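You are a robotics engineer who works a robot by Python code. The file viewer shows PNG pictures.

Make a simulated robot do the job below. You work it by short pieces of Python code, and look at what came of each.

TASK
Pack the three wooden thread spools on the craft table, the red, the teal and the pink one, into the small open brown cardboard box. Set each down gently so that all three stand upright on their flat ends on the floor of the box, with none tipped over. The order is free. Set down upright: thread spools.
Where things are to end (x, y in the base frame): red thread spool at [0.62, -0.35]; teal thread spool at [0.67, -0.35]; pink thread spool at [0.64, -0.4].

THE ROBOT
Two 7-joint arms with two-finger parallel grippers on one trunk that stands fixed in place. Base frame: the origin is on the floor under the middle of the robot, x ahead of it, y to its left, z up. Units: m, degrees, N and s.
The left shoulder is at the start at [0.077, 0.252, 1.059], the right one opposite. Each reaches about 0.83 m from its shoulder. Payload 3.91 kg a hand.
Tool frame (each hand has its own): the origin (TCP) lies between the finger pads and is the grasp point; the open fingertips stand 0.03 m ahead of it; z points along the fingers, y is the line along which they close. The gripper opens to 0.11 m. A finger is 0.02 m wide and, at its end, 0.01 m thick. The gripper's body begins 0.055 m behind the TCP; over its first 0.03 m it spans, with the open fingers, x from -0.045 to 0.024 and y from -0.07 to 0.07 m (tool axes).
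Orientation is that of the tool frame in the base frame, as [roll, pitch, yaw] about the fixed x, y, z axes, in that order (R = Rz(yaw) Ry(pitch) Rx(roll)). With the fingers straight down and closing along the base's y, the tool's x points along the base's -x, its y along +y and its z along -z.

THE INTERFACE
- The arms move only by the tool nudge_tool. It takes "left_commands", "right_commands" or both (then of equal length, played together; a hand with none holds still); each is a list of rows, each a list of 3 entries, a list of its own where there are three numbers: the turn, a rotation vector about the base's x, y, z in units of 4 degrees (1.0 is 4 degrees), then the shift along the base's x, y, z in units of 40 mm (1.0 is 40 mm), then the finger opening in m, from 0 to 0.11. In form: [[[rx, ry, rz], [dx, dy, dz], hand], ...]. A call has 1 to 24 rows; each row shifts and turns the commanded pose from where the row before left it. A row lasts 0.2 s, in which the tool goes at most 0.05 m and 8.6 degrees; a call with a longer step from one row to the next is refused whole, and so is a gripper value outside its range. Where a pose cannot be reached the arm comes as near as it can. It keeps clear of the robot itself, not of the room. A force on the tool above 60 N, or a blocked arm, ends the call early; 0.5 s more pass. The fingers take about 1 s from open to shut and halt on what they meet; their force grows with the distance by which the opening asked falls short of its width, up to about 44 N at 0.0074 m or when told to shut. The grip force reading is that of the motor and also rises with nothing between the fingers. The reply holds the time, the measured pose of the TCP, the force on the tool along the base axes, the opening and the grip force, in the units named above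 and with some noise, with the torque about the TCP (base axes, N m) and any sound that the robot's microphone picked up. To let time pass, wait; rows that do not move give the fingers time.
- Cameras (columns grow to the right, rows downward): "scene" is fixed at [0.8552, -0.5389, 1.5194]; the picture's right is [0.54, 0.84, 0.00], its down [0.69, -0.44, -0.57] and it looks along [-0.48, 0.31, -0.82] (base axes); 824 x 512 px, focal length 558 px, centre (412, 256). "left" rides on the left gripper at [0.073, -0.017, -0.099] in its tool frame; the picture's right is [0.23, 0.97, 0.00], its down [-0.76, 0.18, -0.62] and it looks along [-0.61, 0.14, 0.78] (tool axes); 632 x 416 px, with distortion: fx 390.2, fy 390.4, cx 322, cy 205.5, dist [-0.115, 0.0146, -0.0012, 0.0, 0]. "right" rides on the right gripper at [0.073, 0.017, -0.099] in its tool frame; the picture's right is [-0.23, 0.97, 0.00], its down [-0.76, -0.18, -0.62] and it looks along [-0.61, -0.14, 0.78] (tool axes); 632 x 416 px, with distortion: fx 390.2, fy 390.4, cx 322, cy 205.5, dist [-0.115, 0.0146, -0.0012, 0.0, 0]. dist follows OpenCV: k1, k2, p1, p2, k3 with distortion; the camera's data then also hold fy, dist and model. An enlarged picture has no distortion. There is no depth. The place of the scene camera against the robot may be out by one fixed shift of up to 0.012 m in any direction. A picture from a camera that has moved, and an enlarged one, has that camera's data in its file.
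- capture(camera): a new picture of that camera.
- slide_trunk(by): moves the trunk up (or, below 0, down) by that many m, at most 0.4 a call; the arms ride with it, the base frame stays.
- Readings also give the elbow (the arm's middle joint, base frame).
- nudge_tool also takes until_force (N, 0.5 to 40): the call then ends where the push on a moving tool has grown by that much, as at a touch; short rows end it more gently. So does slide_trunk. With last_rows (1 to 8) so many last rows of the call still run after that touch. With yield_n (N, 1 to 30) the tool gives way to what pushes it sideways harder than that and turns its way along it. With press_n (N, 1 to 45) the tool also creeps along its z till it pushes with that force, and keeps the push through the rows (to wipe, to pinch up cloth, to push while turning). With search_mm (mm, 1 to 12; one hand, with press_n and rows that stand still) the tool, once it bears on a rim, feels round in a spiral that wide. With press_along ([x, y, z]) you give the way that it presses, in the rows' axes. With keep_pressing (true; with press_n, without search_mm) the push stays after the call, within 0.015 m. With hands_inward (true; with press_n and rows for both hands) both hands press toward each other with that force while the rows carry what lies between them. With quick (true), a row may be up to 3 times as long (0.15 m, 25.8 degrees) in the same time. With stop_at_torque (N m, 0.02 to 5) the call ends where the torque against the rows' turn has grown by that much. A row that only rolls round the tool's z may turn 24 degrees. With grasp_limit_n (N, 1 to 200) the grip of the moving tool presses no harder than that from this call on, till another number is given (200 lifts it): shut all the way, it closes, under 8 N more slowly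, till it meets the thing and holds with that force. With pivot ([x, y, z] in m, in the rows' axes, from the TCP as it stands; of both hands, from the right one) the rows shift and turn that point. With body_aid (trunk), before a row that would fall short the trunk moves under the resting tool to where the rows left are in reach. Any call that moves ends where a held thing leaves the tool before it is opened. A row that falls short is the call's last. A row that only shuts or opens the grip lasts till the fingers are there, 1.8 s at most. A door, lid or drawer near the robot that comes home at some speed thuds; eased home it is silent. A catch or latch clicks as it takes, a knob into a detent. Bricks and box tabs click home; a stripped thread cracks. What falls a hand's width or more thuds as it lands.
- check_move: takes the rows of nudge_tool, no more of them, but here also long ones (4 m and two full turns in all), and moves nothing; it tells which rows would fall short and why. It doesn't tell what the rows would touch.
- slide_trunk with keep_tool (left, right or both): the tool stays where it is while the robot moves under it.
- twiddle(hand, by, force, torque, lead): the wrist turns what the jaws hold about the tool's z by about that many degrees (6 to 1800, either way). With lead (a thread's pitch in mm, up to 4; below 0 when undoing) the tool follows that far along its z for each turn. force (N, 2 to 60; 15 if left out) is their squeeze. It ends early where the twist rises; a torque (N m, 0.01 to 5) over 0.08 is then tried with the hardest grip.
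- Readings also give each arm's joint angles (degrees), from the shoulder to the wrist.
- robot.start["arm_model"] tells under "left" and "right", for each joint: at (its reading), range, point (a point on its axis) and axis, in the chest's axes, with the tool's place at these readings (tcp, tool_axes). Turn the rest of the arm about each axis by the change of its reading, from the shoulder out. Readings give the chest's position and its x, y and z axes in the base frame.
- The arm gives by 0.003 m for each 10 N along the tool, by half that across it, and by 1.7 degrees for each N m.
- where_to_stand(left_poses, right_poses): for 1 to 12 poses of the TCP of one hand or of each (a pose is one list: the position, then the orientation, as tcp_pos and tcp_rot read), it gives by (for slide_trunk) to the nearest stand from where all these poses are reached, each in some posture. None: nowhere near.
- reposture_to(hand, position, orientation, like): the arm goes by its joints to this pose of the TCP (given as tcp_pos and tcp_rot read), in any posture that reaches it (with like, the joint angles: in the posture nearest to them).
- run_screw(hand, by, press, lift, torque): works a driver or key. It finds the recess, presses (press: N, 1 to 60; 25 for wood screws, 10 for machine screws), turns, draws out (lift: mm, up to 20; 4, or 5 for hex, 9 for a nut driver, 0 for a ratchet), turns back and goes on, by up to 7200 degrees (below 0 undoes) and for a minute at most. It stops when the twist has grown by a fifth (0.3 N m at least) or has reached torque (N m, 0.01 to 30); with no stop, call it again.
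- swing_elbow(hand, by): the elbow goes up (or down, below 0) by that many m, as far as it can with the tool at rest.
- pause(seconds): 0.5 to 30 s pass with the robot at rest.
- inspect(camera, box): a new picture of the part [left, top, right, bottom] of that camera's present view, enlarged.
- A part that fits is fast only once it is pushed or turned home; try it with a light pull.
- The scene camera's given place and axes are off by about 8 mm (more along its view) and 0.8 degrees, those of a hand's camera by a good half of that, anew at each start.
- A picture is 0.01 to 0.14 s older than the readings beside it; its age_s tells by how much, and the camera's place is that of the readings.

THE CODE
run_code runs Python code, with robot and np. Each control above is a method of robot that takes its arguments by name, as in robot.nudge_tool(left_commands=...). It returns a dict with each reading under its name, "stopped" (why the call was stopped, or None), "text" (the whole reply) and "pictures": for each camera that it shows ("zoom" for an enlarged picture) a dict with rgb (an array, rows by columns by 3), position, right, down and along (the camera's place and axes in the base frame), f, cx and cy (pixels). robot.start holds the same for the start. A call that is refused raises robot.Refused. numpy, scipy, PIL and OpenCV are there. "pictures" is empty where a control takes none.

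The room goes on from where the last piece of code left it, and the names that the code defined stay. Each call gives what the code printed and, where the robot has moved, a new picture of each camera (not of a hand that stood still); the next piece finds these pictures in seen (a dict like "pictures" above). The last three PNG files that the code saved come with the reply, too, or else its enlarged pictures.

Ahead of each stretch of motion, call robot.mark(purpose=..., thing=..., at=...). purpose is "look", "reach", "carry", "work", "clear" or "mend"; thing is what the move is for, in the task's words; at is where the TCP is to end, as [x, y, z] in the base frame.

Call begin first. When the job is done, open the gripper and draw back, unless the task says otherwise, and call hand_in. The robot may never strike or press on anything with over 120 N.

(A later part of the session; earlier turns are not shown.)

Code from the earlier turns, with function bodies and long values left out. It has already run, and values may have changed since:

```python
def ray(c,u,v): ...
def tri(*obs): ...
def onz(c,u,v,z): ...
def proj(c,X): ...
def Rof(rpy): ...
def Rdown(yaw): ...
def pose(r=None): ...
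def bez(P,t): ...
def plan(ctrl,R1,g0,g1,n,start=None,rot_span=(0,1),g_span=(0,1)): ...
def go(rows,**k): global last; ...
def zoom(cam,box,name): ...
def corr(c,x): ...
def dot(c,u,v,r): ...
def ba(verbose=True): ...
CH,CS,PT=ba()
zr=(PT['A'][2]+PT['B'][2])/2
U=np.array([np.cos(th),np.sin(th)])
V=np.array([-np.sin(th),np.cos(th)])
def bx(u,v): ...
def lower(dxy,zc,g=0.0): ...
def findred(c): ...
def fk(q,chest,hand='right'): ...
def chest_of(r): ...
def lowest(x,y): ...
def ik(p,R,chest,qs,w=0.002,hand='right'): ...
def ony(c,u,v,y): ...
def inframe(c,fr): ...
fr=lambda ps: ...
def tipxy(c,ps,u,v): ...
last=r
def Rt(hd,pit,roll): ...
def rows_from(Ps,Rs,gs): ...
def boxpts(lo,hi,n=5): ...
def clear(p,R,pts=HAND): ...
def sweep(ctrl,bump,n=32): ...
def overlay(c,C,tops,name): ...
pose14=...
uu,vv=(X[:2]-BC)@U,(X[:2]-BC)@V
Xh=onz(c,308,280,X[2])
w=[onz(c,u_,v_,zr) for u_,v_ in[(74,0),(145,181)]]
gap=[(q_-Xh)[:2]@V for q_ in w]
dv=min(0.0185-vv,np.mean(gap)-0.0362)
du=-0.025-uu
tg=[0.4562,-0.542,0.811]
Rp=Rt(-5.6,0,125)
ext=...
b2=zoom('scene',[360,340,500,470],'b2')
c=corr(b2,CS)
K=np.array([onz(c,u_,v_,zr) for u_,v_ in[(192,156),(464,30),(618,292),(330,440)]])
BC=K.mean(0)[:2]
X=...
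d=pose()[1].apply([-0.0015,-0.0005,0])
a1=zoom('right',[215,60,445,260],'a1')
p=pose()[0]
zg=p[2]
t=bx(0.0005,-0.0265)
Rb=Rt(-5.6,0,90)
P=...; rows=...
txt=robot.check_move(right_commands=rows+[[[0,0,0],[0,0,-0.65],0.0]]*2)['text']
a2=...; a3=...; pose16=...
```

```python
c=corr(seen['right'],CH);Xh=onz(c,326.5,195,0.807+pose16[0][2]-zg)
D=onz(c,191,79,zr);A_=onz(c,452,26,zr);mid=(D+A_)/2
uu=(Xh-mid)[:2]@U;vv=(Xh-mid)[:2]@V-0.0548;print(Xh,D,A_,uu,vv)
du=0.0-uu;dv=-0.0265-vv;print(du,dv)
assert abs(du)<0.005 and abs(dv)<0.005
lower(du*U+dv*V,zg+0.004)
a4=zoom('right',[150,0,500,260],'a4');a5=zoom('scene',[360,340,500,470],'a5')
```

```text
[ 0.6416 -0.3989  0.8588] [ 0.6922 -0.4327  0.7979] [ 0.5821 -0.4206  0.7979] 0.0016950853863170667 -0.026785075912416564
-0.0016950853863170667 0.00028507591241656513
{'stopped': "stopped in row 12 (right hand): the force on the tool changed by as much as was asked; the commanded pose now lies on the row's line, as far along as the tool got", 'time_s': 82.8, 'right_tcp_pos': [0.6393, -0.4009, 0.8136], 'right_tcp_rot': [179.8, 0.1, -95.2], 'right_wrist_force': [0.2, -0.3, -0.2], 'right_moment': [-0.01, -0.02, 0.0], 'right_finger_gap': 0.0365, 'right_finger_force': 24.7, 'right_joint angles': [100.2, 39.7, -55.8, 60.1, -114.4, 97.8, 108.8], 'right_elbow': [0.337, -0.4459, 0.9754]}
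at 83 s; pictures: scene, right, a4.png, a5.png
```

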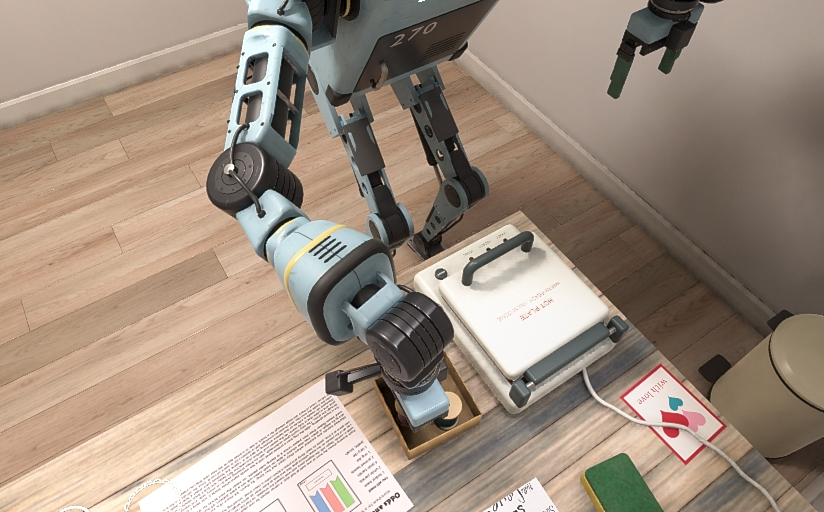

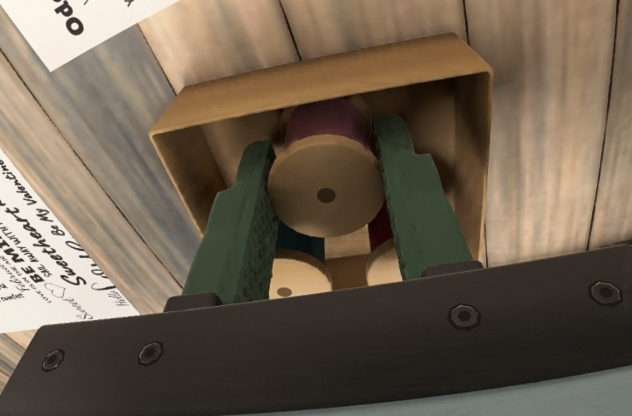

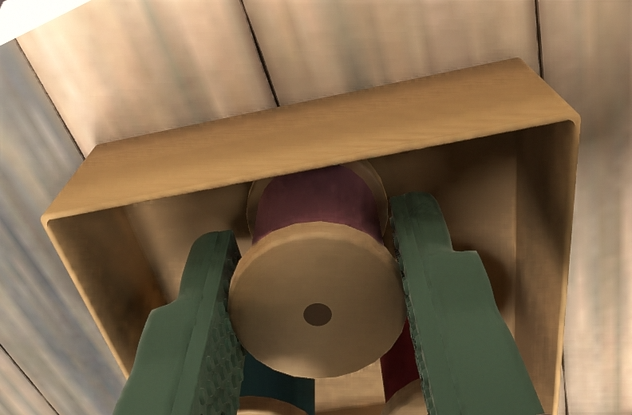

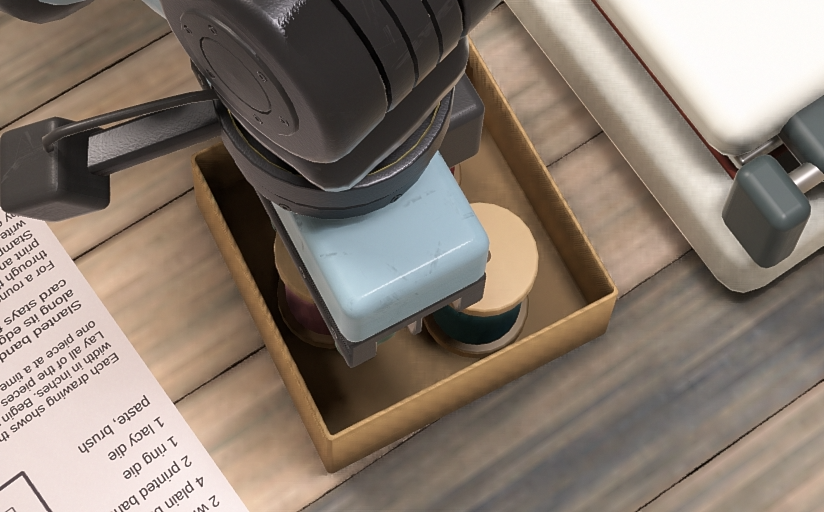

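```python
p=pose()[0];tg=[0.52,-0.43,0.96]
rows,P=plan([[p[0],p[1],0.90],[p[0]+0.005,p[1],0.925],[0.60,-0.41,0.95],tg],pose()[1],0.056,0.09,12,g_span=(0.45,0.9))
rows=[[[0,0,0],[0,0,0],0.056]]+rows;print(P)
txt=robot.check_move(right_commands=rows)['text'];print(txt)
assert txt=='every row is in reach'
robot.mark(purpose='clear',thing='pink thread spool',at=tg)
go(rows);print([l for l in last['text'].split('\n') if 'heard' in l])
e1=zoom('scene',[360,340,500,470],'e1');e2=zoom('scene',[400,210,640,420],'e2')
```

```text
[[ 0.6393 -0.4009  0.8136]
 [ 0.6393 -0.4009  0.8217]
 [ 0.6394 -0.4009  0.8356]
 [ 0.6393 -0.401   0.8543]
 [ 0.6384 -0.4013  0.8764]
 [ 0.6342 -0.4025  0.9005]
 [ 0.6218 -0.4055  0.9227]
 [ 0.6018 -0.4102  0.9379]
 [ 0.5797 -0.4154  0.9473]
 [ 0.5589 -0.4204  0.9531]
 [ 0.5411 -0.4248  0.9568]
 [ 0.5278 -0.4281  0.959 ]
 [ 0.52   -0.43    0.96  ]]
every row is in reach
{'stopped': None, 'time_s': 86.1, 'right_tcp_pos': [0.5182, -0.4269, 0.9606], 'right_tcp_rot': [179.9, 0.1, -95.3], 'right_wrist_force': [0.5, -0.1, 0.8], 'right_moment': [-0.02, -0.03, -0.01], 'right_finger_gap': 0.0897, 'right_finger_force': 0.1, 'right_joint angles': [115.2, 63.9, -65.2, 93.1, -92.1, 108.5, 123.5], 'right_elbow': [0.2474, -0.5371, 1.0549]}
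[]
at 86 s; pictures: scene, right, e1.png, e2.png
```

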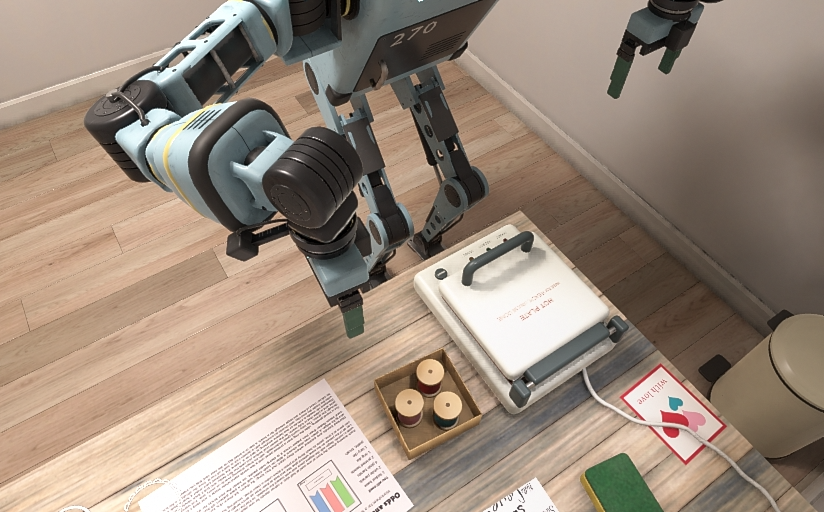

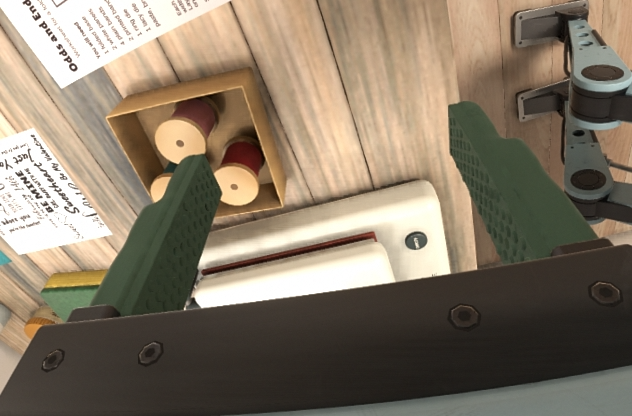

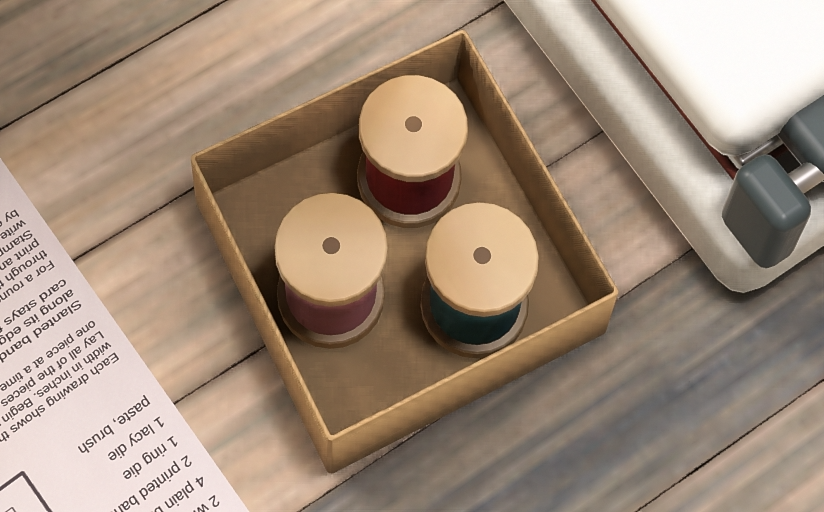

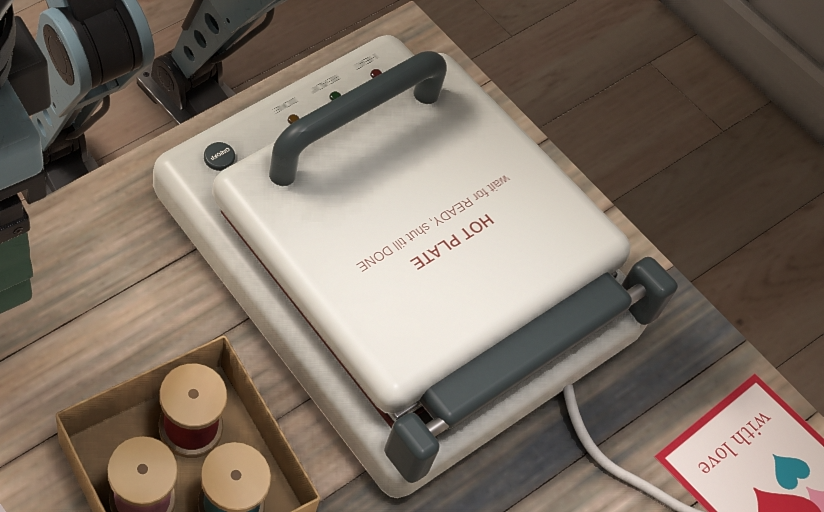

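```python
c=corr(e1,CS);T=[]
for nm,uv,g in[('red',(413,124),(0.62,-0.35)),('teal',(482,255),(0.67,-0.35)),('pink',(331,245),(0.64,-0.40))]:
    X=onz(c,*dot(e1,*uv,15),0.8105);T.append(X);print(nm,X,np.linalg.norm(X[:2]-g))
overlay(e1,CS,T,'final')
```

```text
red [ 0.6182 -0.3531  0.8105] 0.0035555157428008286
teal [ 0.6698 -0.3599  0.8105] 0.009884871475265466
pink [ 0.6394 -0.4007  0.8105] 0.0009077814974557442
at 86 s; pictures: final.png
```

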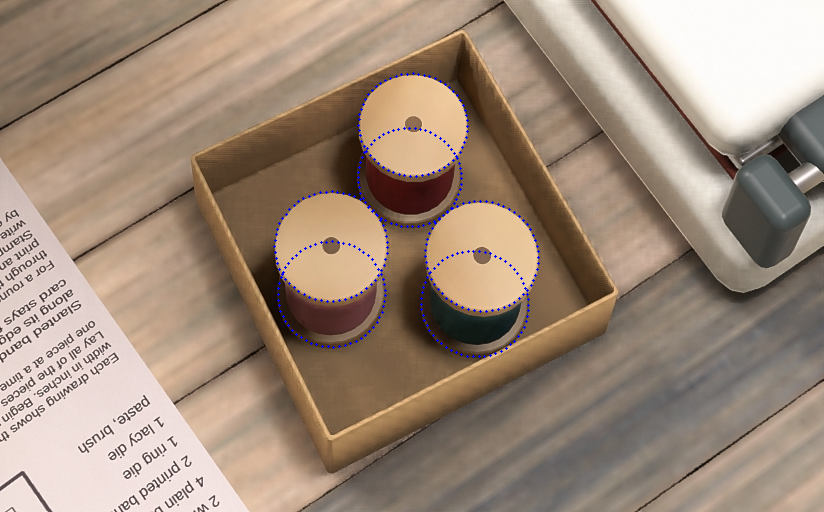

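Request:
hand_in()

```text
Handed in.
```

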